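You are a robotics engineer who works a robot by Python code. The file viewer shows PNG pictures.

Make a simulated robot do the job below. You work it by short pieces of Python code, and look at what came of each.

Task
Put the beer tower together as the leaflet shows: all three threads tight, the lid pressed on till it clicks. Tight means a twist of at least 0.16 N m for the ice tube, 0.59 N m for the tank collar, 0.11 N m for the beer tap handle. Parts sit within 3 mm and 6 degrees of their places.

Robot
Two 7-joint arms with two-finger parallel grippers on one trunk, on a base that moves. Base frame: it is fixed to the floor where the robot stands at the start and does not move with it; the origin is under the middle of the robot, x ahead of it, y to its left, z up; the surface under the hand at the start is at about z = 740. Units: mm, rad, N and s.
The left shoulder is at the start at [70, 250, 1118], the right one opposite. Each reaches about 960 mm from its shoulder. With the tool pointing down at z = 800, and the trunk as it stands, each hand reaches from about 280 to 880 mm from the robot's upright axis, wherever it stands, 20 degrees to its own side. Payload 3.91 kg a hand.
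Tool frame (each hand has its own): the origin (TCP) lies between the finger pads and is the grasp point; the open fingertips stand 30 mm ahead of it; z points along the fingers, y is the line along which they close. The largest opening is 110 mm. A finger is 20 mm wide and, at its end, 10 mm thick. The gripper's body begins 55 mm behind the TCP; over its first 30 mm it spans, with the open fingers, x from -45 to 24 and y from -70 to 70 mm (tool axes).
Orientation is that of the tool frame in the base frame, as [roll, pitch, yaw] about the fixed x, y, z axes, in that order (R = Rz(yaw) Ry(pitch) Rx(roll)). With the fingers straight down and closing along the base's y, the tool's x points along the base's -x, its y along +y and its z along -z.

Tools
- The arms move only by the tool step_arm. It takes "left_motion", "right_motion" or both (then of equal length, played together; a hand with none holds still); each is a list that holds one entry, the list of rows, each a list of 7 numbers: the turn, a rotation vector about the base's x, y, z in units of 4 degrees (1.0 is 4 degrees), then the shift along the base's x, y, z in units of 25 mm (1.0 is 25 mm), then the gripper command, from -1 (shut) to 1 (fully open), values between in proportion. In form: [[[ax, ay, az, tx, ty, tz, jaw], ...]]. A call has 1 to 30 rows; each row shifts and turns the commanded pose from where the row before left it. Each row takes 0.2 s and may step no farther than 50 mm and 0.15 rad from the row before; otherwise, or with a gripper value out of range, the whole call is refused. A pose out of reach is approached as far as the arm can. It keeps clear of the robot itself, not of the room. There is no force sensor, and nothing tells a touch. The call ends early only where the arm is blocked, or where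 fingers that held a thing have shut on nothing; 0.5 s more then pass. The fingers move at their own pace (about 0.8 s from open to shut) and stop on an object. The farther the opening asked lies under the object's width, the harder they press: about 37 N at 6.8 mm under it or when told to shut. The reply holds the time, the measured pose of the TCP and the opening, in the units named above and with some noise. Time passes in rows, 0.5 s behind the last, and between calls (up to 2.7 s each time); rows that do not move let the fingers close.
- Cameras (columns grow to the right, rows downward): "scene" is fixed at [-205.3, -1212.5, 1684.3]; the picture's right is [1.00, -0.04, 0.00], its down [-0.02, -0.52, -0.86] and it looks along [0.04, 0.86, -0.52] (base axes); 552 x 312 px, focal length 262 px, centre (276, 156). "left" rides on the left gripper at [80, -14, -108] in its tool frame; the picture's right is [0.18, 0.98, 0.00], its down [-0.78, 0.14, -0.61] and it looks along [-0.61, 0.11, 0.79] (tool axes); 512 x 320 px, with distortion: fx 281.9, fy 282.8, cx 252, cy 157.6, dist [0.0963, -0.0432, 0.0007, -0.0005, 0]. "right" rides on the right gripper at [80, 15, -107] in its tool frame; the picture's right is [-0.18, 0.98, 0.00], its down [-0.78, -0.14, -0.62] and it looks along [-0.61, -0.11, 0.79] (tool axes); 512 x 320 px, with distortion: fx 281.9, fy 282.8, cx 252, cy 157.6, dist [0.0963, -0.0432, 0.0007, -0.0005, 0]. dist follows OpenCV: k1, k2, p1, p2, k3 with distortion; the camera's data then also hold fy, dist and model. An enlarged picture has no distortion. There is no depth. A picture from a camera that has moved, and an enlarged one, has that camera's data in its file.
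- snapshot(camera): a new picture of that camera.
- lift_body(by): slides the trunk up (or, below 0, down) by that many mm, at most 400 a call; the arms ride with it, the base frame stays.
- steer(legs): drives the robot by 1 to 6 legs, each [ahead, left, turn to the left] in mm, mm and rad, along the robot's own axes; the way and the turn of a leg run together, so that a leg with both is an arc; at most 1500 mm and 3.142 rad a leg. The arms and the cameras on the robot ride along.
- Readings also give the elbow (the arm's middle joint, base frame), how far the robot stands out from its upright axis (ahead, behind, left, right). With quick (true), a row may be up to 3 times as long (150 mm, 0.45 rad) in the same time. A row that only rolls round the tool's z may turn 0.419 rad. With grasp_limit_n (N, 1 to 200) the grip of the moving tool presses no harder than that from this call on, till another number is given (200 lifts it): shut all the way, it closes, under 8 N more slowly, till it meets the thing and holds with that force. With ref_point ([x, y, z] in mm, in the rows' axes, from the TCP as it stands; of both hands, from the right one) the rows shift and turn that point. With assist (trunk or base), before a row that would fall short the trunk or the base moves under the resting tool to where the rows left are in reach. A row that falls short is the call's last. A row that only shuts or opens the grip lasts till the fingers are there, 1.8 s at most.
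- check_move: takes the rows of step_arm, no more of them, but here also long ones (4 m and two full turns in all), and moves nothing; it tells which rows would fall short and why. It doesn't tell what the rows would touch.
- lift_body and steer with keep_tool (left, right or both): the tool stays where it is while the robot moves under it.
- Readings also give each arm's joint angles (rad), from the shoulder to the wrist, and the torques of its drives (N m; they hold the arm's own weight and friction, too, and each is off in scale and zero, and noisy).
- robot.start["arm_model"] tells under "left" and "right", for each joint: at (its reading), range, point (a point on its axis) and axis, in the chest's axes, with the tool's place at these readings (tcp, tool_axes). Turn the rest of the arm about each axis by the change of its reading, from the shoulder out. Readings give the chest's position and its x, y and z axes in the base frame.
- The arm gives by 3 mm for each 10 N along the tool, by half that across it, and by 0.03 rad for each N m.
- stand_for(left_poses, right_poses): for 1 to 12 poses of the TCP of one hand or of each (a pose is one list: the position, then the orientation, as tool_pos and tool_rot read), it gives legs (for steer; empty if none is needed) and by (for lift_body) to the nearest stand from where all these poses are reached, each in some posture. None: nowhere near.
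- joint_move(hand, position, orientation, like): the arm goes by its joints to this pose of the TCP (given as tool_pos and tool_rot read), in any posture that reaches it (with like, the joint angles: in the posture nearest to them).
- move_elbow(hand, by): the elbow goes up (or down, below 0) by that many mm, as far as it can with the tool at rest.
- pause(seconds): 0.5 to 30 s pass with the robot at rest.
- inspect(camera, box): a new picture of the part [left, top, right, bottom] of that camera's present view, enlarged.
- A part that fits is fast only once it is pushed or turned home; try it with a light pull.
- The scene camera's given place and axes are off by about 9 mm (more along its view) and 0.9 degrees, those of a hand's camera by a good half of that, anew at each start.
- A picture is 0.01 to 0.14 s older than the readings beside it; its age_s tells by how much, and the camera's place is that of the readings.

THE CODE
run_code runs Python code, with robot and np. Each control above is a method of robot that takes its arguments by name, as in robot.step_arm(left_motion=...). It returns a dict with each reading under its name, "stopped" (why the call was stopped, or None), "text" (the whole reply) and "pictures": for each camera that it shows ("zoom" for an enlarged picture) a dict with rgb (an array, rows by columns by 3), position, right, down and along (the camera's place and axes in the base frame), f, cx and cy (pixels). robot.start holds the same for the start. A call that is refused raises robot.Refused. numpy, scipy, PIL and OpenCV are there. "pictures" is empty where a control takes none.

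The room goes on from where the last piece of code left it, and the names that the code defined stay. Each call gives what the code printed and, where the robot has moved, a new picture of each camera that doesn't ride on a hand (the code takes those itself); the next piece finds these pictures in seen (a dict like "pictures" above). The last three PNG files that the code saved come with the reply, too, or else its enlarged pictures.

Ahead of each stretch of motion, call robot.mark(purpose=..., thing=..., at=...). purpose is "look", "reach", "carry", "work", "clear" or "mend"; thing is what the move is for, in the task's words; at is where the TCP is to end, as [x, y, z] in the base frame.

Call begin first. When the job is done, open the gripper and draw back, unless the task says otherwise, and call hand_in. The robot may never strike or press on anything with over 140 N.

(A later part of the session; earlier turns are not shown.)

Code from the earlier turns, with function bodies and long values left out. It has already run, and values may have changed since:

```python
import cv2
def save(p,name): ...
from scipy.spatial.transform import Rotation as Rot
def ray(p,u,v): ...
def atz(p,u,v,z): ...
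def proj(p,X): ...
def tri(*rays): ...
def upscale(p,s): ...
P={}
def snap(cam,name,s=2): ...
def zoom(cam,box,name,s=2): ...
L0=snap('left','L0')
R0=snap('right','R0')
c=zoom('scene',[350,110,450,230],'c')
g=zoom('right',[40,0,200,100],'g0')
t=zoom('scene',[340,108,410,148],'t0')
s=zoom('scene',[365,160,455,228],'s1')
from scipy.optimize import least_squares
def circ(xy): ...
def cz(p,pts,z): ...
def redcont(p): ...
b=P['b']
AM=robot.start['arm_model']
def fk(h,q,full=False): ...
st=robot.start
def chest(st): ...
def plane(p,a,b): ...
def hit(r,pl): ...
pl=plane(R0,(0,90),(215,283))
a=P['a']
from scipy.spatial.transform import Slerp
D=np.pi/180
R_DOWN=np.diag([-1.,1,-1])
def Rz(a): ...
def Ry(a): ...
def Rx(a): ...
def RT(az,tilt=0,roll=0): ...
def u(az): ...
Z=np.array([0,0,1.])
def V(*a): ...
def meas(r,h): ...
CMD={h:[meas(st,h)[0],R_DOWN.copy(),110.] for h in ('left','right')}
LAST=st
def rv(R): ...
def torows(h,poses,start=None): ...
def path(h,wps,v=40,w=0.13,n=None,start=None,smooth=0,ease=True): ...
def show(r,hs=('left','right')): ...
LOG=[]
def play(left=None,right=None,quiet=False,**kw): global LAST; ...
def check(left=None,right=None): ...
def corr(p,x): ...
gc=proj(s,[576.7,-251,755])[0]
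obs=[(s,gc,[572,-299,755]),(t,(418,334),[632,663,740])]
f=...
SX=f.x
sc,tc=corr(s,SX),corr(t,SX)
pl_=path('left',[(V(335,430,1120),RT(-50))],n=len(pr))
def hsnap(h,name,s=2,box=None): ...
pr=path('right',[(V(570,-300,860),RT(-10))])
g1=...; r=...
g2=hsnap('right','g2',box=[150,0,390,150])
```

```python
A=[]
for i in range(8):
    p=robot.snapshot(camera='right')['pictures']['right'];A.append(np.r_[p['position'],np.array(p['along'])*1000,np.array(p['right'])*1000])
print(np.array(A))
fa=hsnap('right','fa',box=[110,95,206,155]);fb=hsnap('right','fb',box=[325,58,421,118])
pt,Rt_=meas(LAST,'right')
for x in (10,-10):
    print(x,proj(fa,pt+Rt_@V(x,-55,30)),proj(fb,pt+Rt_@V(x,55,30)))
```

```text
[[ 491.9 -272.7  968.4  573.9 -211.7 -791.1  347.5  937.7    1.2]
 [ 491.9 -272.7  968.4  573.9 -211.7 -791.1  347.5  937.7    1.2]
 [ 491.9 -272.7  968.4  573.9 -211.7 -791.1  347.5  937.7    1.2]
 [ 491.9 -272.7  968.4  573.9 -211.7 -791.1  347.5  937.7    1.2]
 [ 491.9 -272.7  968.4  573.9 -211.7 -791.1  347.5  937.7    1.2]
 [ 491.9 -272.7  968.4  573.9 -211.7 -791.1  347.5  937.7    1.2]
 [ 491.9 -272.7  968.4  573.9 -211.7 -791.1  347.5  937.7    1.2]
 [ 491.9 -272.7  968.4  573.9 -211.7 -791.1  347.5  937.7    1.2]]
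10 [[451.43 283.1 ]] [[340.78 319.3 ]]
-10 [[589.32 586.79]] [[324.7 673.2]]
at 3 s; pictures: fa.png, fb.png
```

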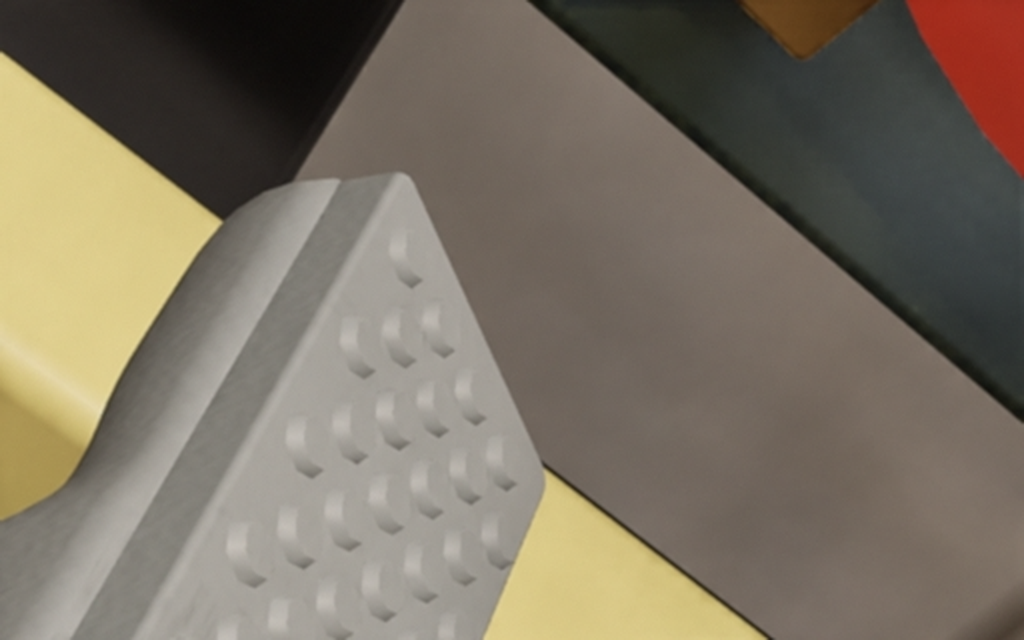

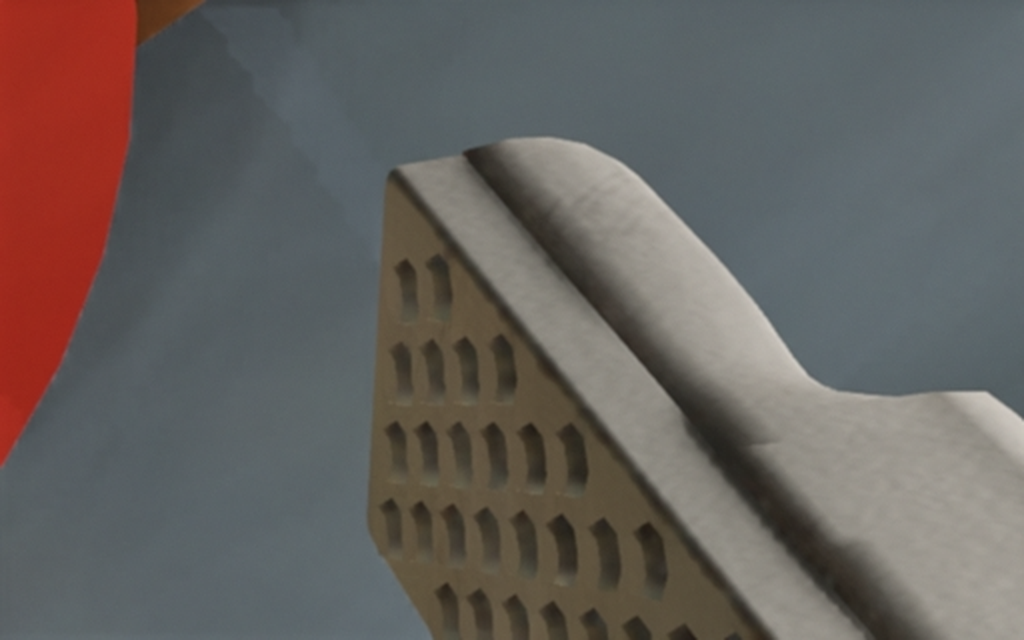

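```python
def camR(p): return np.array([p['right'],p['down'],p['along']],float).T
for p,(tp,tR) in ((R0,meas(st,'right')),(g1,g1['tool']),(L0,meas(st,'left'))):
    print(tR.T@(p['position']-tp),(tR.T@camR(p)).ravel()*100)
la=hsnap('left','la',box=[90,70,186,130]);lb=hsnap('left','lb',box=[320,105,416,165]);L1=hsnap('left','L1',box=[60,60,460,250])
pt,Rt_=meas(LAST,'left')
for x in (10,-10):
    print(x,proj(la,pt+Rt_@V(x,-55,30)),proj(lb,pt+Rt_@V(x,55,30)))
```

```text
[  81.23   14.38 -107.08] [-17.89 -77.42 -60.7   98.39 -14.12 -10.98  -0.07 -61.69  78.71]
[  80.45   13.81 -107.42] [-17.74 -77.66 -60.45  98.42 -13.94 -10.96   0.08 -61.44  78.9 ]
[  78.5   -13.08 -106.63] [ 17.91 -77.53 -60.56  98.39  14.23  10.86   0.2  -61.53  78.84]
10 [[592.48 153.97]] [[351.39 146.7 ]]
-10 [[609.85 514.71]] [[210.3  455.64]]
at 3 s; pictures: la.png, lb.png, L1.png
```

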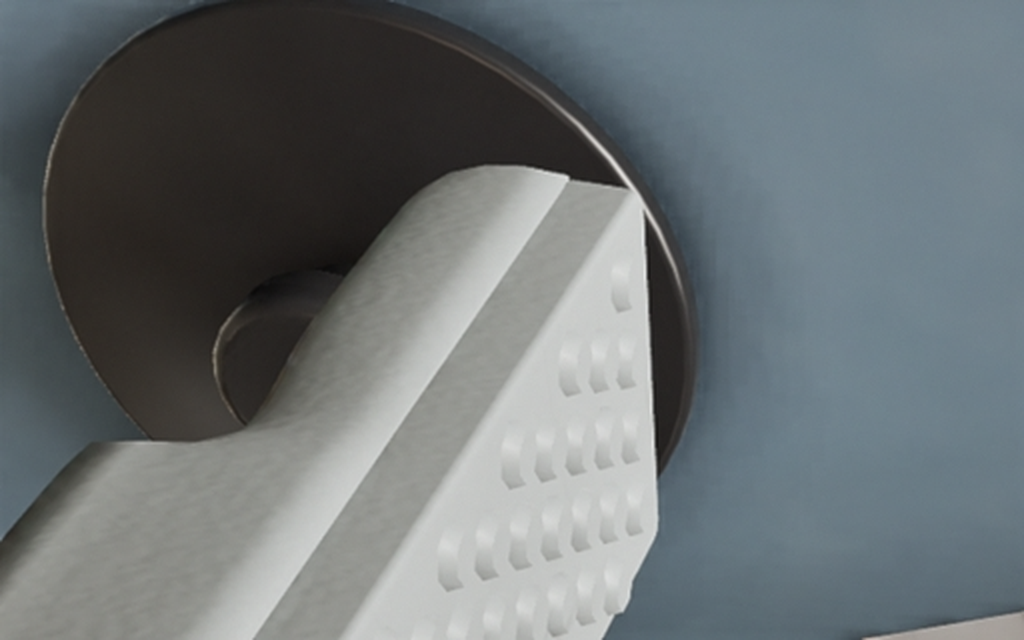

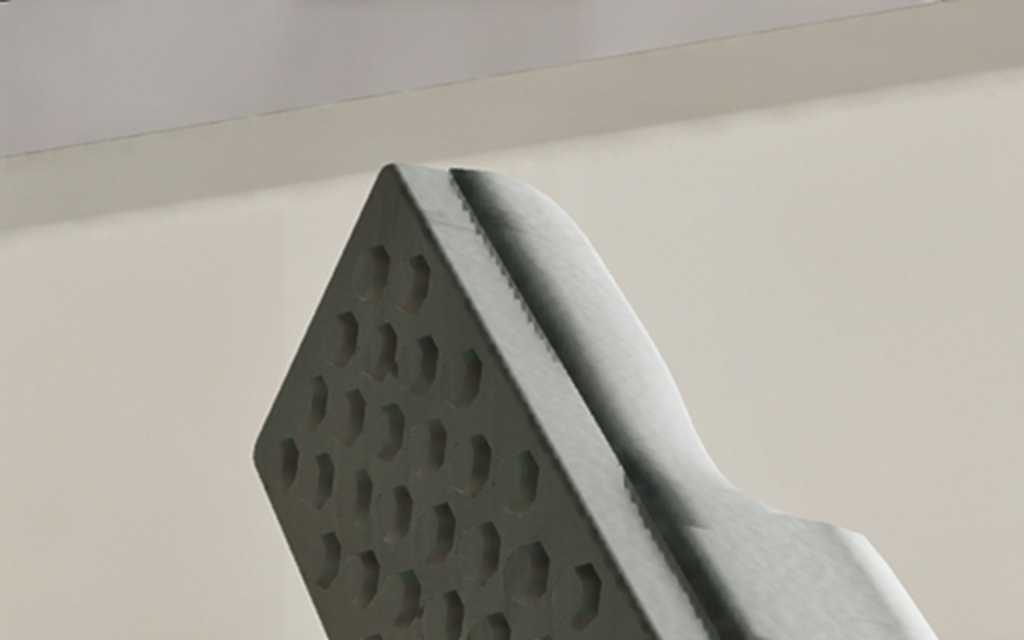

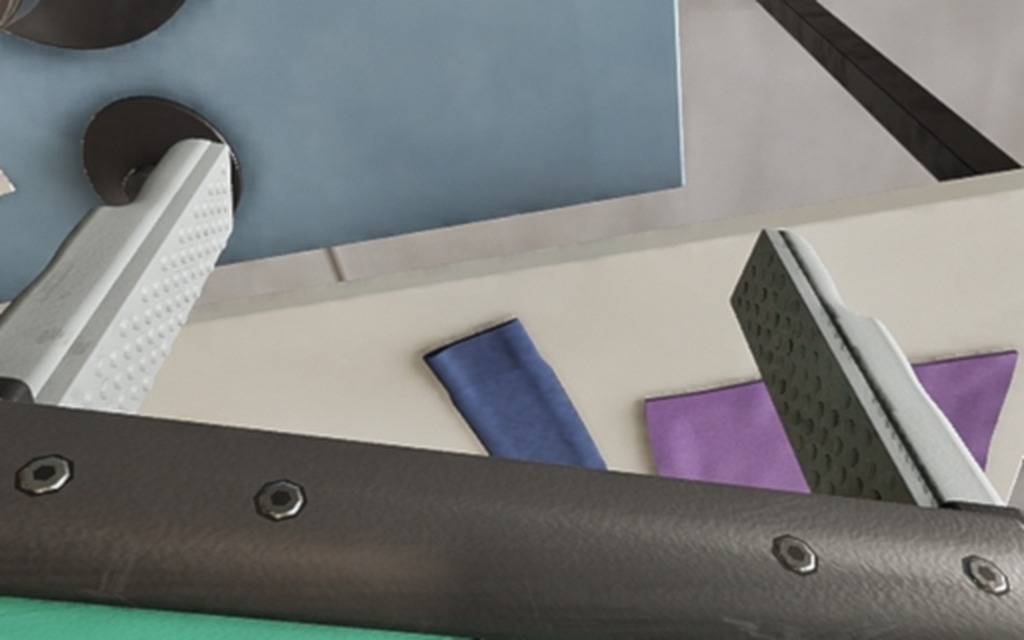

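```python
P.update(g=g,s=s,t=t,b=b,a=a,c=c)
for n in ('R0','g'):P[n]['hand']='right'
for n in ('L0','b'):P[n]['hand']='left'
P['R0']['tool']=meas(st,'right');P['L0']['tool']=meas(st,'left')
NOM={}
def upnom():
    for h,pr_ in (('right',V(80,15,-107)),('left',V(80,-14,-108))):
        d={tuple(p['tool'][0]):p for p in P.values() if p.get('hand')==h and 'tool' in p}.values()
        tt=np.mean([p['tool'][1].T@(p['position']-p['tool'][0]) for p in d],0)
        NOM[h]=(np.clip(tt,pr_-.45,pr_+.45),Rot.from_matrix([p['tool'][1].T@camR(p) for p in d]).mean().as_matrix())
upnom()
def toolof(p):
    tt,RR=NOM[p['hand']];R=Rot.from_matrix(camR(p)).as_matrix()@RR.T
    return np.array(p['position'])-R@tt,R
PAR={};PRI={};OBS={}
def par(n,x,sig=None):
    PAR[n]=np.atleast_1d(np.array(x,float))
    if sig is not None: PRI[n]=(PAR[n].copy(),np.array(sig,float))
for h,sr,stt in (('left',.35,3.5),('right',.35,3.5),('scene',.7,9)): par(h,np.zeros(6),[sr]*3+[stt]*3)
par('pad',[9.7,29.7],[.4,.6]);par('screw',[24,30,55,-62],[3,20,20,20])
def cam(n,Q=None):
    Q=Q or PAR;p=P[n] if isinstance(n,str) else n;x=Q[p.get('hand','scene')];R=camR(p);q=dict(p)
    q['position']=np.array(p['position'])+R@x[3:];R2=R@cv2.Rodrigues(x[:3]*D)[0]
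    q['right'],q['down'],q['along']=R2.T;return q
def rays(p,uv):
    uv=np.atleast_2d(np.array(uv,float))
    if p.get('dist') is not None:
        K=np.array([[p['f'],0,p['cx']],[0,p['fy'],p['cy']],[0,0,1]]);xy=cv2.undistortPoints(uv[:,None,:],K,np.array(p['dist'],float))[:,0]
    else: xy=(uv-[p['cx'],p['cy']])/[p['f'],p.get('fy',p['f'])]
    d=np.c_[xy,np.ones(len(xy))]@camR(p).T
    return np.array(p['position'],float),d/np.linalg.norm(d,axis=1)[:,None]
# residuals in mrad / sig
def o_pt(n,uv,fn,sig=1.,tool=False):
    if tool: tp,tR=toolof(P[n])
    def f(Q):
        X=np.atleast_2d(np.array(fn(Q),float))
        if tool:
            tp,tR=TOOLC[n];X=tp+X@tR.T
        return ((proj(cam(n,Q),X)-np.atleast_2d(uv))/P[n]['f']*1000/sig).ravel()
    return f
def o_line(n,uv,fn,sig=1.,tool=False):
    "fn -> point, direction, signed radius (silhouette)"
    def f(Q):
        X,a,r=fn(Q);X=np.array(X,float);a=np.array(a,float)
        if tool:
            tp,tR=TOOLC[n];X=tp+tR@X;a=tR@a
        o,d=rays(cam(n,Q),uv);nn=np.cross(d,a);sn=np.linalg.norm(nn,axis=1);dist=(nn@(X-o))/sn
        rng=np.linalg.norm(np.cross(X-o,a))/sn
        return ((np.abs(dist)-r) if r else dist)/rng*1000/sig
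    return f
TH=np.linspace(0,2*np.pi,181)
def cpts(c,dia,R=None):
    X=np.c_[np.cos(TH),np.sin(TH),0*TH]*dia/2
    return np.array(c,float)+(X if R is None else X@R.T)
def o_circ(n,uv,fn,sig=1.,tool=False):
    uv=np.array(uv,float);k=max(1,np.sqrt(len(uv)/6))
    def f(Q):
        z=fn(Q);c_,dia=np.array(z[0],float),z[1];nn=np.array(z[2],float) if len(z)>2 else Z
        nn=nn/np.linalg.norm(nn)
        if tool:
            tp,tR=TOOLC[n];c_=tp+tR@c_;nn=tR@nn
        o,d=rays(cam(n,Q),uv);L=((c_-o)@nn)/(d@nn);X=o+d*L[:,None]-c_
        e=X/np.linalg.norm(X,axis=1)[:,None];Y=c_+e*dia/2;tg=np.cross(nn,e)
        m=np.cross(d,tg);m/=np.linalg.norm(m,axis=1)[:,None]
        return ((Y-o)*m).sum(1)/np.linalg.norm(Y-o,axis=1)*1000/sig/k
    return f
TOOLC={}
def solve(free=None,keys=None,verbose=True):
    upnom()
    for n,p in P.items():
        if 'hand' in p: TOOLC[n]=toolof(p)
    free=free or list(PAR);keys=keys or list(OBS);ix=np.cumsum([0]+[len(PAR[n]) for n in free])
    def un(x):
        Q=dict(PAR);Q.update({n:x[ix[i]:ix[i+1]] for i,n in enumerate(free)});return Q
    def res(x):
        Q=un(x);return np.concatenate([OBS[k](Q) for k in keys]+[(Q[n]-PRI[n][0])/PRI[n][1] for n in free if n in PRI])
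    f=least_squares(res,np.concatenate([PAR[n] for n in free]),loss='soft_l1',f_scale=2,x_scale='jac',max_nfev=40)
    PAR.update(un(f.x));sd=np.sqrt(np.diag(np.linalg.pinv(f.jac.T@f.jac)))
    for i,n in enumerate(free):
        if verbose is True or n in verbose: print(n,PAR[n],'+-',sd[ix[i]:ix[i+1]])
    print({k:round(float(np.sqrt(np.mean(OBS[k](PAR)**2))),1) for k in keys})
def padpts(sy,gap=110): return lambda Q:[[Q['pad'][0],sy*gap/2,Q['pad'][1]],[-Q['pad'][0],sy*gap/2,Q['pad'][1]]]
def padln(sx,sy,gap=110): return lambda Q:([sx*Q['pad'][0],sy*gap/2,0],Z,0)
for n,uv,sy in (('fa',[(409,170),(547,483)],-1),('fb',[(389,169),(367,531)],1),('la',[(643,190),(659,532)],-1),('lb',[(392,160),(252,455)],1)):
    OBS['pad'+n]=o_pt(n,uv,padpts(sy),1.2,True)
for i,(n,uv,sx,sy) in enumerate((('fa',(150,640),1,-1),('fa',(485,640),-1,-1),('fb',(835,640),1,1),('fb',(432,640),-1,1),('L1',(72,405),1,-1),('L1',(922,503),1,1),('L1',(810,492),-1,1),('g1',(172,428),1,-1),('g1',(874,334),1,1),('g1',(799,344),-1,1))):
    OBS['pl%d'%i]=o_line(n,[uv],padln(sx,sy),2.5,True)
scr=lambda Q:[[Q['screw'][0],y,Q['screw'][3]] for y in (-Q['screw'][2],-Q['screw'][1],Q['screw'][1],Q['screw'][2])]
OBS['scL']=o_pt('L0',[(155,431),(342,448),(738,491),(891,510)],scr,2.5,True)
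OBS['scR']=o_pt('R0',[(111,489),(278,465),(707,410),(913,386)],scr,2.5,True)
def wpt(name,obs,sig=1.):
    par(name,tri(*[ray(cam(n),*uv) for n,uv in obs])[0])
    for n,uv in obs: OBS[name+n]=o_pt(n,uv,lambda Q:Q[name],sig)
wpt('cr1',[('g',(332,238)),('g2',(385,240))])
wpt('cr2',[('g',(449,380)),('g2',(511,389))])
wpt('cr3',[('g',(120,324)),('g2',(120,392))])
wpt('cr4',[('g',(308,527)),('g2',(324,590))])
wpt('cr5',[('g',(694,288)),('g2',(875,208)),('s',(611,396))],1.5)
par('gask',[572,-295,757,112,91,4])
go=redcont(g2)[0];gi=redcont(g2)[1]
OBS['go2']=o_circ('g2',go[go[:,1]>250][::20],lambda Q:(Q['gask'][:3],Q['gask'][3]))
OBS['gi2']=o_circ('g2',gi[gi[:,1]<130][::20],lambda Q:(Q['gask'][:3],Q['gask'][4]))
OBS['gi2b']=o_circ('g2',gi[gi[:,1]>350][::20],lambda Q:(Q['gask'][:3]-Z*Q['gask'][5],Q['gask'][4]))
go=redcont(g)[0];gi=redcont(g)[1];sd=lambda x:(x-[395,292])@V(-.75,.66)
OBS['go']=o_circ('g',go[sd(go)>90][::20],lambda Q:(Q['gask'][:3],Q['gask'][3]))
OBS['gob']=o_circ('g',go[sd(go)<-90][::20],lambda Q:(Q['gask'][:3]-Z*Q['gask'][5],Q['gask'][3]))
OBS['gi']=o_circ('g',gi[sd(gi)<-80][::20],lambda Q:(Q['gask'][:3],Q['gask'][4]))
OBS['gib']=o_circ('g',gi[sd(gi)>80][::20],lambda Q:(Q['gask'][:3]-Z*Q['gask'][5],Q['gask'][4]))
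wpt('tcorner',[('L1',(683,185)),('t',(418,334))])
PRI['tcorner']=(V(632,663,740),V(100,100,4))
solve();print(NOM)
```

```text
left [-0.29 -0.14  0.5  -1.83 -1.04  0.35] +- [0.14 0.13 0.08 0.36 0.52 0.51]
right [-0.1   0.49  0.37 -2.2   5.44  6.18] +- [0.08 0.07 0.07 0.21 0.43 0.5 ]
scene [-0.97  0.61  0.1   3.83  4.84 -3.87] +- [0.23 0.24 0.4  8.45 7.8  7.33]
pad [ 9.63 29.63] +- [0.07 0.59]
screw [ 22.19  25.18  45.89 -62.41] +- [0.6  0.3  0.52 0.8 ]
cr1 [ 565.31 -309.43  745.92] +- [0.52 0.34 1.56]
cr2 [ 600.81 -297.28  746.05] +- [0.63 0.3  1.39]
cr3 [ 572.38 -365.76  752.41] +- [0.72 0.87 2.07]
cr4 [ 628.41 -348.59  750.71] +- [0.9  0.59 1.6 ]
cr5 [ 589.39 -226.76  749.63] +- [0.61 0.38 1.36]
gask [ 580.89 -296.57  755.28  111.79   92.02    3.73] +- [0.4  0.16 0.93 0.44 0.47 0.8 ]
tcorner [635.72 661.61 739.84] +- [2.1  1.8  3.65]
{'padfa': 0.6, 'padfb': 0.4, 'padla': 0.2, 'padlb': 0.4, 'pl0': 1.1, 'pl1': 0.4, 'pl2': 5.7, 'pl3': 0.3, 'pl4': 3.2, 'pl5': 2.0, 'pl6': 0.7, 'pl7': 2.2, 'pl8': 0.0, 'pl9': 0.2, 'scL': 0.3, 'scR': 0.3, 'cr1g': 2.0, 'cr1g2': 0.6, 'cr2g': 0.2, 'cr2g2': 0.1, 'cr3g': 0.4, 'cr3g2': 0.2, 'cr4g': 0.7, 'cr4g2': 0.4, 'cr5g': 0.7, 'cr5g2': 0.3, 'cr5s': 0.2, 'go2': 0.5, 'gi2': 0.3, 'gi2b': 1.7, 'go': 0.6, 'gob': 0.3, 'gi': 0.3, 'gib': 0.4, 'tcornerL1': 0.0, 'tcornert': 0.1}
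{'right': (array([  80.45,   14.55, -107.25]), array([[-0.18, -0.78, -0.61],
       [ 0.98, -0.14, -0.11],
       [ 0.  , -0.62,  0.79]])), 'left': (array([  79.55,  -13.55, -107.55]), array([[ 0.18, -0.78, -0.61],
       [ 0.98,  0.14,  0.11],
       [ 0.  , -0.62,  0.79]]))}
at 3 s; pictures: none, as the robot has not moved
```

```python
def true(h):
    p=dict(robot.snapshot(camera=h)['pictures'][h]);p['hand']=h;return toolof(p)
def terr(h):
    p,R=true(h);e=p-CMD[h][0];er=rv(R@CMD[h][1].T);print(h,'true',p,'err',e,'rot',er/D);return e,er
for h in CMD:
    e,er=terr(h);CMD[h][0]=CMD[h][0]+e;CMD[h][1]=Rot.from_rotvec(er).as_matrix()@CMD[h][1]
G=PAR['gask'][:3].copy();tg=V(G[0],G[1],779.5)+27*u(-7)
robot.mark(purpose='reach',thing='gasket',at=tg.tolist())
r=play(right=path('right',[(tg+5*u(-7)+Z*8,RT(-7)),(tg,)],v=20,smooth=.3))
terr('right')
g3=hsnap('right','g3',box=[100,0,410,194])
```

```text
left true [ 485.49  493.82 1129.94] err [ 1.09  0.12 -1.06] rot [-0.04  0.14 -0.04]
right true [ 568.11 -300.78  860.74] err [-1.89 -0.78  0.74] rot [ 0.17  0.24 -0.07]
right pos [ 607.6 -298.7  779.6] err [-0.09  1.16  0.1 ] roterr [ 0.01 -0.23  0.21] gap 109.9 
   q [ 1.3   0.87 -1.57  1.64 -1.77  1.37 -2.23] tau [24.15  1.71  6.8   2.72 -0.58 -0.23 -0.15] elb [334.1, -537.6, 1042.0]
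right true [ 606.8  -299.41  777.88] err [-0.89  0.45 -1.62] rot [ 0.09 -0.27  0.27]
at 5 s; pictures: scene, g3.png
```

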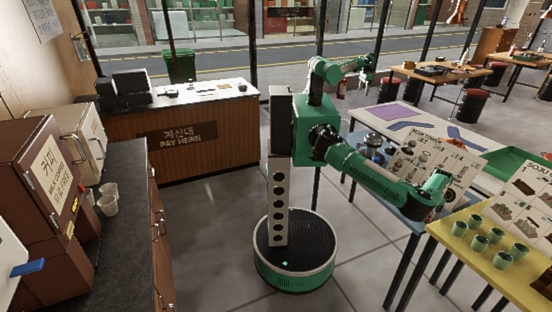

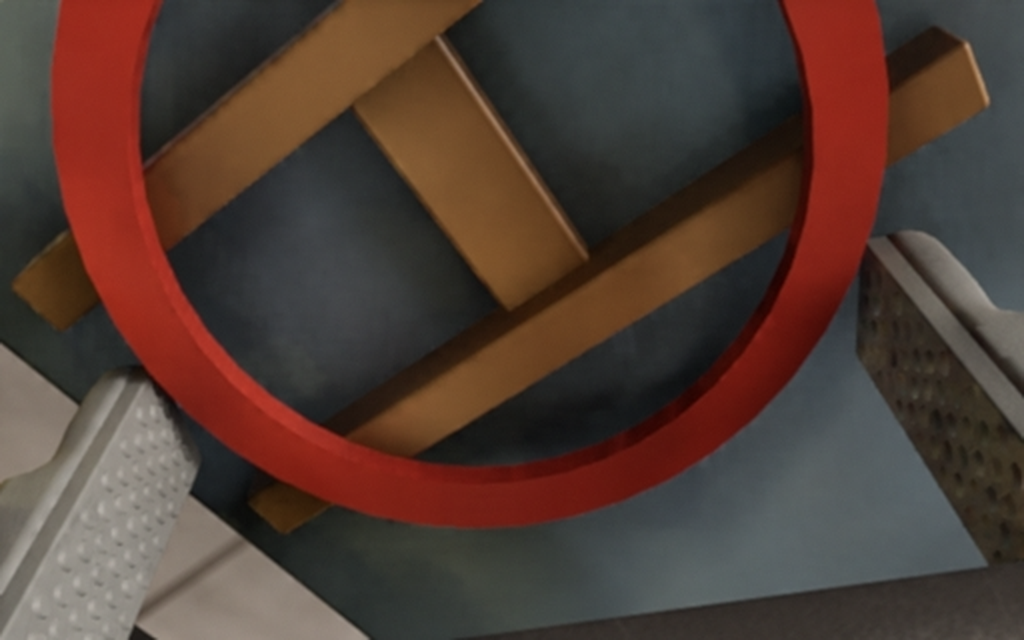

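```python
def addpt(name,n,uv,sig=1.): OBS[name+n]=o_pt(n,uv,lambda Q:Q[name],sig)
addpt('cr1','g3',(353,107),1.5);addpt('cr2','g3',(510,310),1.5);addpt('cr3','g3',(12,286),2);addpt('cr4','g3',(284,535),2);addpt('cr5','g3',(989,103),2)
def ringpts(p,c,z,rmid=51):
    cc=np.vstack([x for x in redcont(p) if len(x)>200]);H,W=p['rgb'].shape[:2]
    cc=cc[(cc[:,1]>4)&(cc[:,0]>4)&(cc[:,0]<W-5)&(cc[:,1]<H-5)][::15]
    X=np.array([atz(cam(p),*q,z) for q in cc]);rr=np.hypot(*(X[:,:2]-c[:2]).T)
    return cc[rr>rmid+2],cc[rr<rmid-2]
o,i=ringpts(g3,G,755)
OBS['go3']=o_circ('g3',o[o[:,1]>80],lambda Q:(Q['gask'][:3],Q['gask'][3]))
OBS['gi3b']=o_circ('g3',i[i[:,1]>200],lambda Q:(Q['gask'][:3]-Z*Q['gask'][5],Q['gask'][4]))
solve()
tp,tR=toolof(g3);print(tR.T@(PAR['gask'][:3]-tp))
```

```text
left [ 0.   -0.35  0.51 -1.16 -0.23  0.44] +- [0.13 0.12 0.08 0.33 0.49 0.5 ]
right [ 0.16  0.75  0.19 -2.99  6.43  5.76] +- [0.05 0.03 0.06 0.12 0.4  0.5 ]
scene [-1.01  0.59  0.09  3.74  4.17 -3.04] +- [0.23 0.24 0.39 8.43 7.72 7.24]
pad [ 9.62 29.71] +- [0.08 0.59]
screw [ 23.36  24.45  44.58 -63.75] +- [0.56 0.28 0.49 0.78]
cr1 [ 565.22 -309.47  744.61] +- [0.35 0.3  1.37]
cr2 [ 600.99 -297.15  744.7 ] +- [0.52 0.23 1.22]
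cr3 [ 573.   -366.63  750.08] +- [0.44 0.68 1.41]
cr4 [ 629.1  -348.56  749.34] +- [0.7  0.52 1.29]
cr5 [ 588.71 -226.19  749.45] +- [0.42 0.33 1.08]
gask [ 580.97 -296.31  753.72  112.59   92.22    2.52] +- [0.26 0.12 0.76 0.37 0.29 0.49]
tcorner [633.74 659.5  740.1 ] +- [2.02 1.74 3.63]
{'padfa': 1.0, 'padfb': 1.1, 'padla': 0.2, 'padlb': 0.6, 'pl0': 1.3, 'pl1': 0.7, 'pl2': 5.5, 'pl3': 0.0, 'pl4': 4.8, 'pl5': 1.9, 'pl6': 0.7, 'pl7': 1.8, 'pl8': 0.8, 'pl9': 0.1, 'scL': 0.5, 'scR': 0.6, 'cr1g': 1.9, 'cr1g2': 1.5, 'cr2g': 0.0, 'cr2g2': 0.4, 'cr3g': 0.6, 'cr3g2': 0.9, 'cr4g': 0.1, 'cr4g2': 0.2, 'cr5g': 0.8, 'cr5g2': 0.4, 'cr5s': 0.1, 'go2': 0.6, 'gi2': 0.5, 'gi2b': 1.6, 'go': 0.5, 'gob': 0.3, 'gi': 0.5, 'gib': 0.8, 'tcornerL1': 0.0, 'tcornert': 0.1, 'cr1g3': 0.4, 'cr2g3': 0.4, 'cr3g3': 0.6, 'cr4g3': 0.2, 'cr5g3': 0.5, 'go3': 1.2, 'gi3b': 2.4}
[26.1   0.09 24.62]
at 5 s; pictures: none, as the robot has not moved
```

```python
def grip(h,gap,lim=None,n=1,quiet=False):
    kw={} if lim is None else dict(grasp_limit_n=lim)
    return play(**{h:[(CMD[h][0],CMD[h][1],gap)]*n},quiet=quiet,**kw)
r=grip('right',102,10)
if r['right_finger_gap']>104:
    tg=CMD['right'][0]+Z*40
    robot.mark(purpose='carry',thing='gasket',at=tg.tolist())
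    play(right=path('right',[(tg,)],v=16))
g4=hsnap('right','g4',box=[100,0,410,194])
```

```text
right pos [ 607.5 -298.4  779.7] err [-0.19  1.46  0.2 ] roterr [-0.1  -0.1   0.21] gap 104.5 
   q [ 1.3   0.87 -1.57  1.64 -1.77  1.38 -2.23] tau [24.99  2.38  6.67  3.64 -0.47 -0.1  -0.23] elb [334.8, -540.6, 1042.4]
right pos [ 604.7 -299.1  817.3] err [-2.99  0.76 -2.2 ] roterr [-0.12 -0.22  0.2 ] gap 104.4 
   q [ 1.35  0.89 -1.54  1.68 -1.73  1.44 -2.23] tau [23.76  1.18  6.76  2.76 -0.4  -0.02 -0.19] elb [333.5, -547.8, 1059.4]
at 7 s; pictures: scene, g4.png
```

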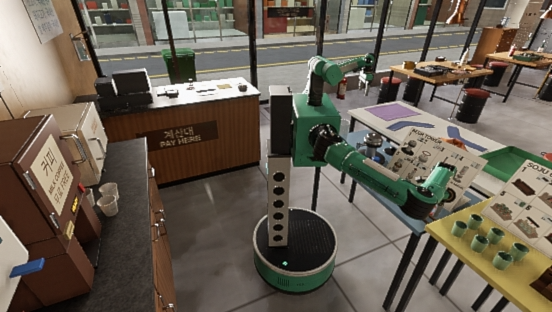

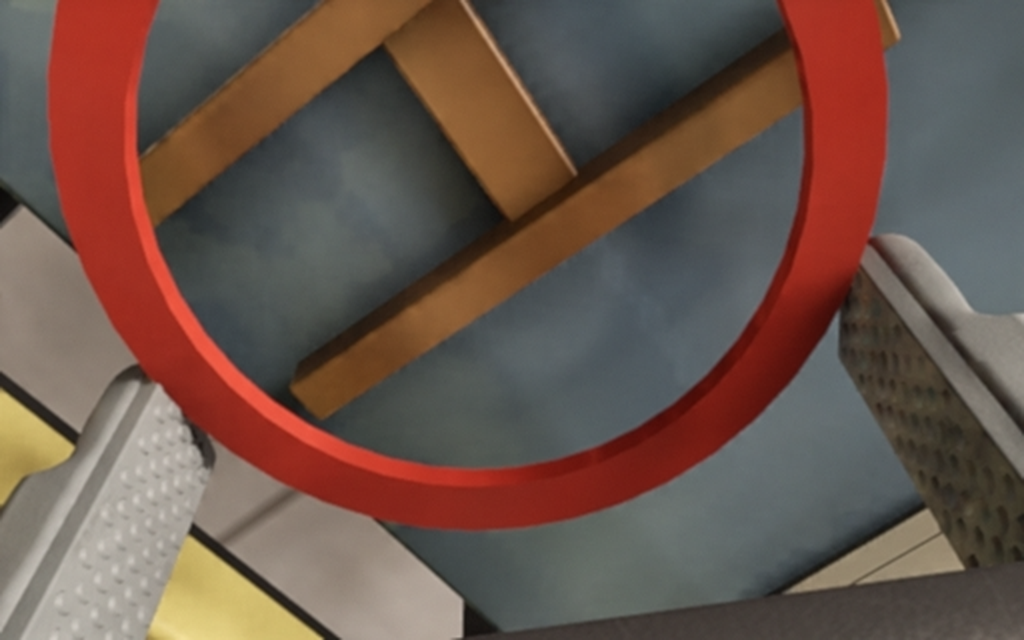

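```python
RNG=np.array(AM['left']['range'])
def iks(h,p,R,cp=None,cR=None,step=5):
    "all solutions over swivel: list of (swivel, q, elbow, wrist); swivel 0 = elbow down, 90 = elbow outward"
    if cp is None: cp=chest(LAST)[0]
    if cR is None: cR=chest(LAST)[1]
    sg=1 if h=='left' else -1
    S=V(66,sg*250,0);pc=cR.T@(np.array(p)-cp);Rc=cR.T@R;W=pc-190.5*Rc[:,2];d=W-S;L=np.linalg.norm(d)
    e=V(21.5,0,-400);f_=V(-18.5,0,-370);a1,a2=np.linalg.norm(e),np.linalg.norm(f_)
    cs=(L*L-a1*a1-a2*a2)/(2*a1*a2)
    if abs(cs)>1:return []
    q4=np.arccos(cs)+np.arctan2(21.5,400)+np.arctan2(18.5,370)
    if q4>RNG[3,1]:return []
    R4=Ry(-q4/D);w0=e+R4@f_;w0/=np.linalg.norm(w0);e0=e-w0*(e@w0);e0/=np.linalg.norm(e0);F0=np.c_[w0,e0,np.cross(w0,e0)]
    dn=d/L;b1=-Z+dn*dn[2];b1/=np.linalg.norm(b1);b2=sg*np.cross(dn,b1)
    out=[]
    for sw in range(-60,181,step):
        e1=b1*np.cos(sw*D)+b2*np.sin(sw*D);Rs=np.c_[dn,e1,np.cross(dn,e1)]@F0.T
        b_=np.arcsin(np.clip(-Rs[1,2],-1,1));a_=np.arctan2(Rs[0,2],Rs[2,2]);c_=np.arctan2(Rs[1,0],Rs[1,1])
        Rw=(Rs@R4).T@Rc@R_DOWN
        B=np.arccos(np.clip(Rw[2,2],-1,1));A_=np.arctan2(Rw[1,2],Rw[0,2]);C_=np.arctan2(Rw[2,1],-Rw[2,0])
        for (x,y,z) in ((a_,b_,c_),(a_+np.pi,np.pi-b_,c_+np.pi)):
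            for (i,j,k) in ((A_,B,C_),(A_+np.pi,-B,C_+np.pi)):
                q=(V(-x,sg*y,sg*z,q4,sg*i,-j,sg*k)+np.pi)%(2*np.pi)-np.pi
                if (q>RNG[:,0]).all() and (q<RNG[:,1]).all(): out.append((sw,q,cp+cR@(S+Rs@e),cp+cR@W))
    return out
def iksum(h,p,R,cp=None,cR=None):
    o=iks(h,p,R,cp,cR);s_=''
    for sg in (1,-1):
        sw=sorted({x[0] for x in o if x[1][5]*sg>0})
        if sw:
            runs=np.split(sw,np.where(np.diff(sw)>5)[0]+1);s_+=' q6%s:'%'+-'[sg<0]+','.join('%d..%d'%(x[0],x[-1]) for x in runs)
    return s_
for h in CMD:
    o=iks(h,*meas(LAST,h));x=min(o,key=lambda x:np.linalg.norm(x[1]-LAST[h+'_joint angles']));print(x,LAST[h+'_joint angles'],iksum(h,*meas(LAST,h)))
sc=cam('s');s3c=cam('s3')
print('collar',cz(sc,[(263,238),(285,201),(345,184),(430,205),(485,245),(502,285),(480,316),(420,329),(340,312),(285,278)],766),cz(sc,[(292,235),(310,208),(352,200),(420,216),(463,250),(474,275),(455,299),(410,306),(345,290),(305,262)],766))
TB=atz(sc,194,192,740);print('tube',TB,'handle',atz(sc,250,130,740))
print('tube top',tri(ray(s3c,511,449),(TB,Z)))
B=tri(ray(s3c,495,214),ray(cam('b'),10,25));print(B)
print('tap',[atz(s3c,327,297,z) for z in (840,850,860)])
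for dz in (0,100,200,300):
    cp=V(3,2,1117+dz);print(dz)
    print(' tube',iksum('right',V(503,235,1100),RT(0),cp))
    print(' tanktop',iksum('left',V(330,400,930),RT(-50),cp),'|',iksum('left',V(503,235,1290),RT(-50),cp))
    print(' tankside',iksum('left',V(330,400,890),RT(-50,90,0),cp),'|',iksum('left',V(503,235,1250),RT(-50,90,0),cp))
    print(' tankside180',iksum('left',V(330,400,890),RT(-50,90,180),cp),'|',iksum('left',V(503,235,1250),RT(-50,90,180),cp))
```

```text
(80, array([ 2.19,  1.32, -1.76,  1.76,  1.81, -1.94,  0.47]), array([ 170.86,  632.81, 1182.89]), array([ 485.08,  493.8 , 1321.4 ])) [1.927, 1.325, -1.445, 1.77, 1.763, -2.011, 0.494]  q6+:80..130 q6-:80..145
(90, array([ 1.35,  0.89, -1.54,  1.67, -1.73,  1.44, -2.23]), array([ 332.75, -545.92, 1058.42]), array([ 603.99, -298.71, 1007.8 ])) [1.347, 0.888, -1.536, 1.676, -1.733, 1.443, -2.227]  q6+:45..135 q6-:45..135
collar (array([ 498.57, -114.47]), np.float64(136.45332761359694), np.float64(1.1111155414002825)) (array([ 500.35, -111.86]), np.float64(101.92109265646822), np.float64(0.5302207714926813))
tube [425.25 -15.31 740.  ] handle [486.97  49.59 740.  ]
tube top (array([424.08, -14.7 , 898.48]), [1.3, 1.3])
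(array([506.78, 234.75, 908.98]), [1.0, 1.0])
tap [array([420.19, 257.01, 840.  ]), array([412.81, 239.51, 850.  ]), array([405.43, 222.  , 860.  ])]
0
 tube  q6+:70..155 q6-:70..155
 tanktop  q6+:130..150 q6-:65..150 |  q6+:125..140 q6-:95..140
 tankside  q6+:0..180 q6-:0..90,120..145,180..180 |  q6+:-25..-25,40..65,90..140 q6-:-25..140
 tankside180  q6+:0..145,180..180 q6-:0..90,120..180 |  q6+:-25..140 q6-:-25..-25,40..65,90..140
100
 tube  q6+:60..150 q6-:60..150
 tanktop  q6+:60..75,150..160 q6-:60..160 |  q6+:85..95,130..135 q6-:85..135
 tankside  q6+:0..115,140..170 q6-:0..95,140..140,170..170 |  q6+:-30..15,90..150 q6-:-30..150
 tankside180  q6+:0..115,140..140,170..170 q6-:0..95,140..170 |  q6+:-30..150 q6-:-30..15,90..150
200
 tube  q6+:45..140 q6-:45..140
 tanktop  q6+:40..85,125..170 q6-:40..110,120..170 |  q6+:75..105 q6-:75..135
 tankside  q6+:0..165 q6-:0..95,125..135 |  q6+:-35..155 q6-:-35..90
 tankside180  q6+:0..135 q6-:0..95,125..165 |  q6+:-35..90 q6-:-35..155
300
 tube  q6+:30..130 q6-:30..130
 tanktop  q6+:-25..-25,25..90,120..130 q6-:-25..130 |  q6+:70..115 q6-:70..135
 tankside  q6+:0..180 q6-:0..95,130..140,180..180 |  q6+:-30..160 q6-:-30..90,110..160
 tankside180  q6+:0..140,180..180 q6-:0..95,130..180 |  q6+:-30..90,110..160 q6-:-30..160
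at 7 s; pictures: none, as the robot has not moved
```

```python
def resync(hs=('left','right')):
    for h in hs:
        p,R=true(h);CMD[h][0]=p;CMD[h][1]=R
robot.mark(purpose='carry',thing='gasket',at=[605,-299,998])
r=robot.lift_body(by=180,keep_tool='left');LAST=r;print(r['text'])
resync();print(CMD)
pr=path('right',[(V(555,-30,1000),RT(-4)),(V(533,235,975),RT(0))],v=35,smooth=3)
pl_=path('left',[(V(345,405,1130),RT(-55))],n=len(pr))
r=check(pl_,pr)
```

```text
time: 9.8
left_tool_pos: [485.8, 493.0, 1129.6]
left_tool_rot: [-3.14, -0.003, 3.141]
left_finger_gap: 109.7
left_joint angles: [1.662, 1.436, -1.602, 1.911, 1.602, -1.621, 0.476]
left_joint torques: [12.01, -1.29, 9.79, -0.83, 0.13, -0.13, 0.04]
left_elbow: [142.6, 645.2, 1303.2]
right_tool_pos: [607.7, -298.9, 997.9]
right_tool_rot: [-3.14, 0.002, 3.023]
right_finger_gap: 104.4
right_joint angles: [1.356, 0.887, -1.545, 1.676, -1.728, 1.442, -2.225]
right_joint torques: [24.89, 0.96, 7.09, 2.77, -0.4, 0.04, -0.12]
right_elbow: [329.3, -547.5, 1239.2]
trunk travel left (down, up): [-733.0, 207.0]
robot x, y, heading: [1.1, -1.7, 0.001]
stands out: [662.0, 290.0, 714.0, 621.0]
chest position: [5.4, 1.0, 1295.4]
chest axes: [[1.0, 0.0, -0.0033], [0.0, 1.0, -0.0006], [0.0033, 0.0006, 1.0]]
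{'left': [array([ 485.56,  493.81, 1128.54]), array([[-1., -0., -0.],
       [-0.,  1.,  0.],
       [ 0.,  0., -1.]]), 110.0], 'right': [array([ 606.36, -299.32,  998.17]), array([[-0.99,  0.12,  0.  ],
       [ 0.12,  0.99, -0.  ],
       [-0.  , -0.  , -1.  ]]), 102.0]}
every row is in reach
at 10 s; pictures: scene
```

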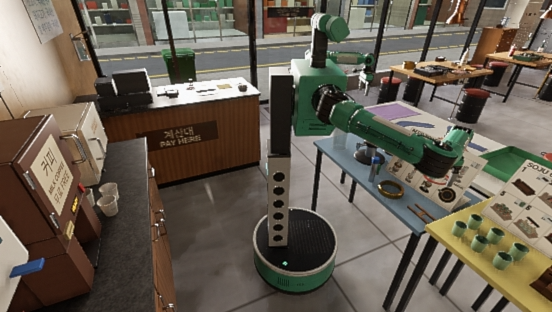

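```python
s4=zoom('scene',[312,112,404,164],'s4');s5=zoom('scene',[345,148,437,200],'s5');g5=hsnap('right','g5')
```

```text
at 10 s; pictures: s4.png, s5.png, g5.png
```

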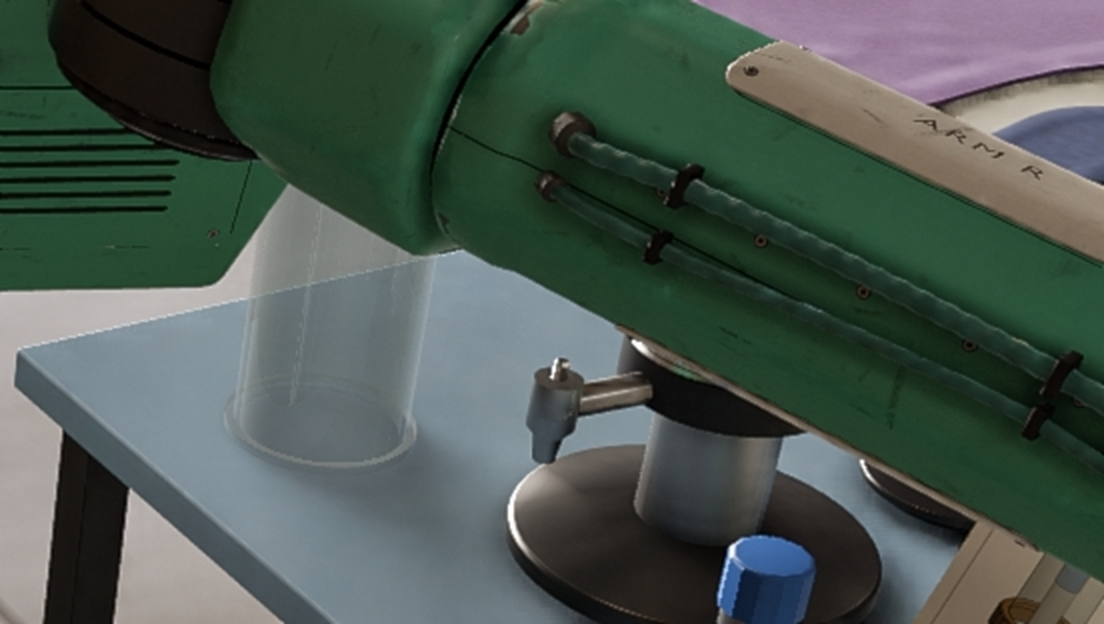

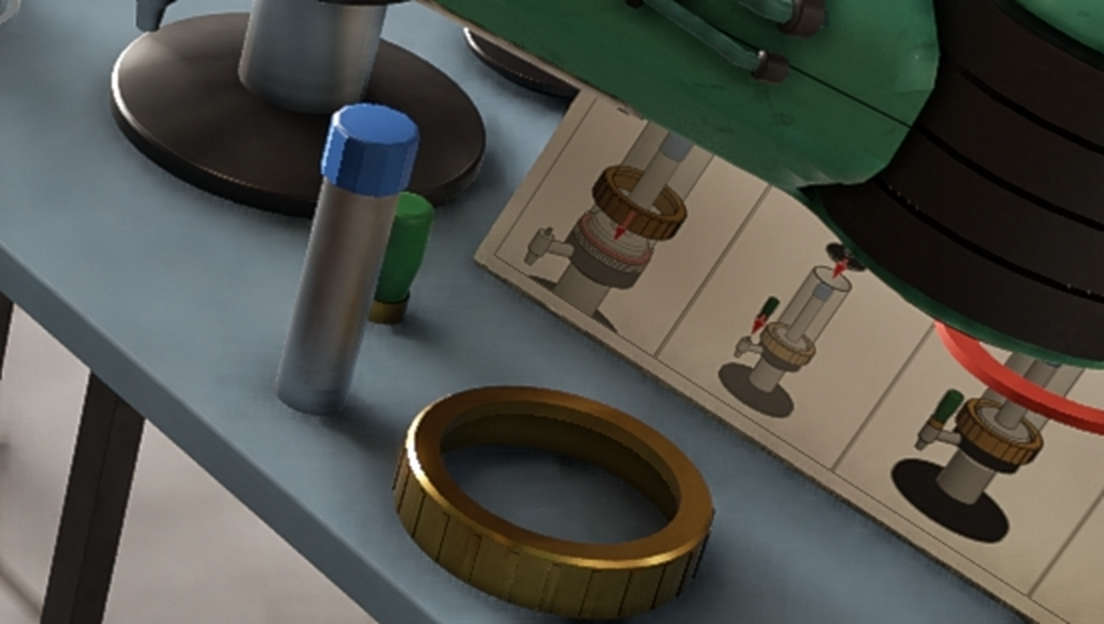

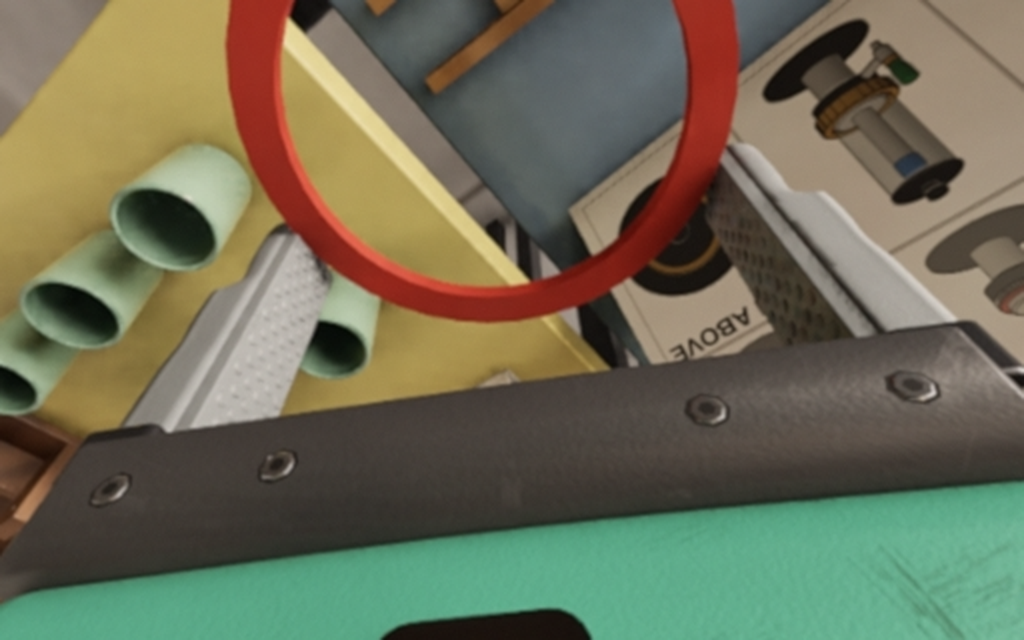

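```python
tk=cz(cam('s4'),[(224,415),(240,445),(290,465),(340,470),(390,460),(417,435),(400,402),(245,387)],742);print(tk)
print(tri(ray(cam('t'),35,219),(V(*tk[0],0),Z)))
pl_=path('left',[(V(tk[0][0],tk[0][1],1130),RT(-50))],n=len(pr))
r=check(pl_,pr)
if not any('short' in k for k in r):
    robot.mark(purpose='carry',thing='gasket',at=[533,235,975])
    play(pl_,pr);terr('left');terr('right')
    r6=hsnap('right','r6',box=[100,0,410,194]);l6=hsnap('left','l6')
```

```text
(array([334.01, 383.23]), np.float64(113.95512193792435), np.float64(1.4130297316820615))
(array([332.41, 383.76, 937.73]), [1.7, 1.7])
every row is in reach
left pos [ 331.3  381.9 1133.8] err [-2.71 -1.33  3.8 ] roterr [-0.07 -0.1   0.06] gap 109.7 
   q [ 1.63  1.61 -1.52  2.48  1.66 -1.64  0.01] tau [ 5.26 -0.73  7.15 -1.42  0.01 -0.06  0.02] elb [75.9, 651.9, 1295.8]
right pos [532.7 237.2 974.8] err [-0.3  2.2 -0.2] roterr [ 0.09 -0.17 -0.26] gap 104.4 
   q [ 1.32 -0.27 -1.6   1.09 -1.81  1.49 -1.76] tau [26.25 -3.93  5.41  4.36 -0.5  -0.09 -0.16] elb [437.0, -124.1, 1196.6]
left true [ 330.77  383.88 1131.43] err [-3.24  0.65  1.43] rot [-0.16 -0.03  0.1 ]
right true [533.17 237.1  974.89] err [ 0.17  2.1  -0.11] rot [ 0.15 -0.21 -0.3 ]
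at 14 s; pictures: scene, r6.png, l6.png
```

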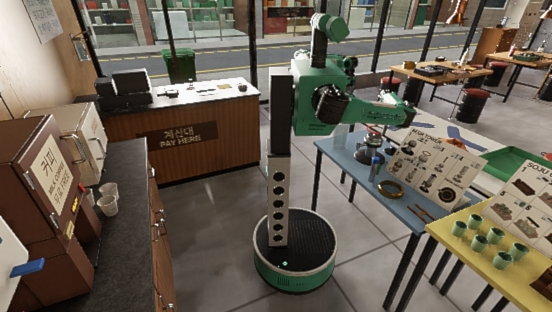

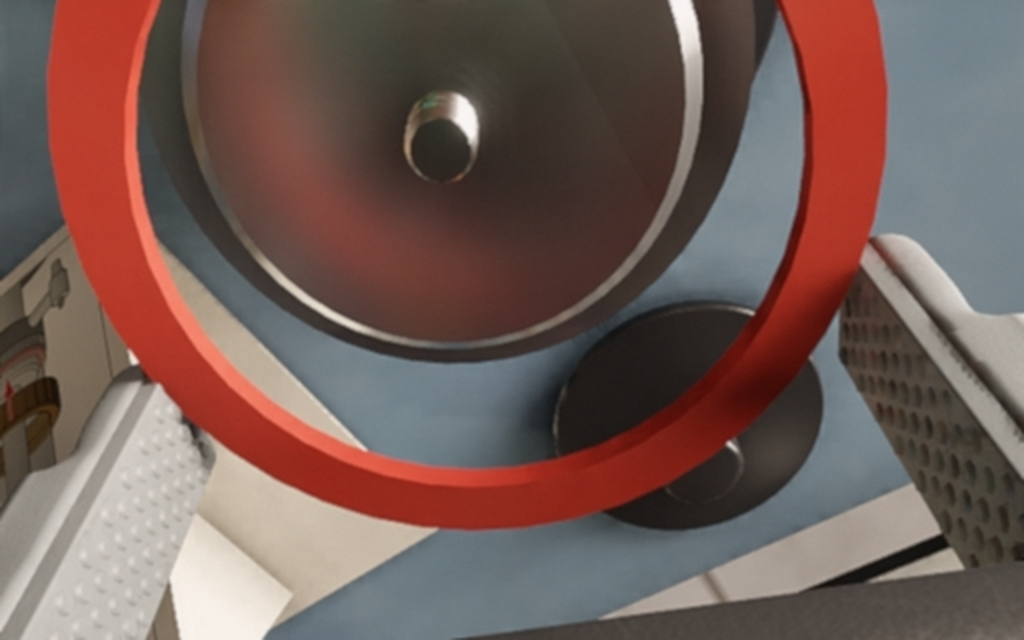

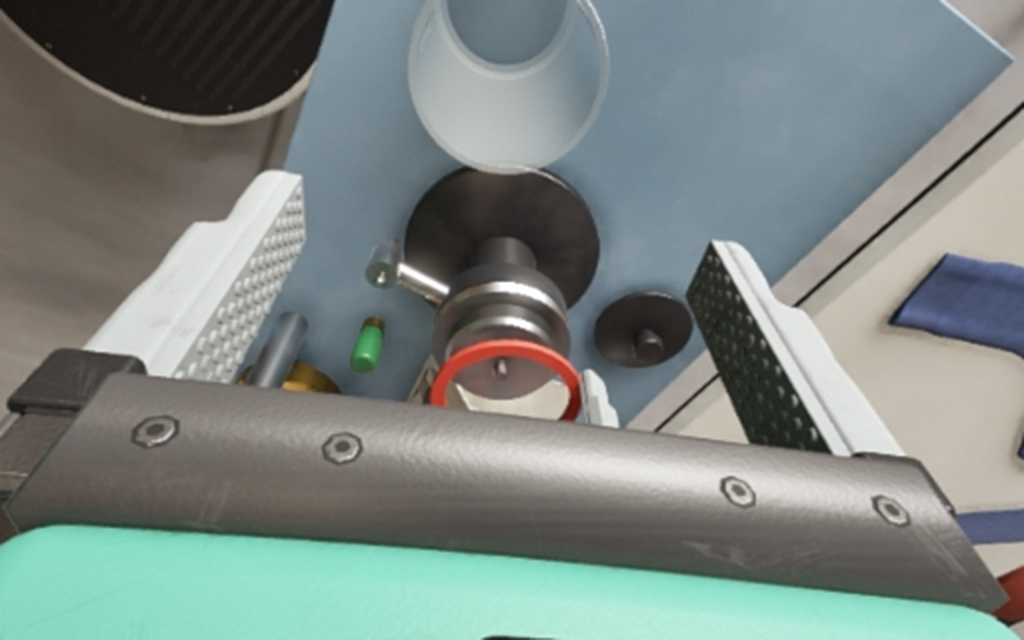

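```python
l7=hsnap('left','l7',box=[175,118,325,212]);s6=zoom('scene',[330,112,422,164],'s6');l8=hsnap('left','l8',box=[170,0,360,119])
```

```text
at 14 s; pictures: l7.png, s6.png, l8.png
```

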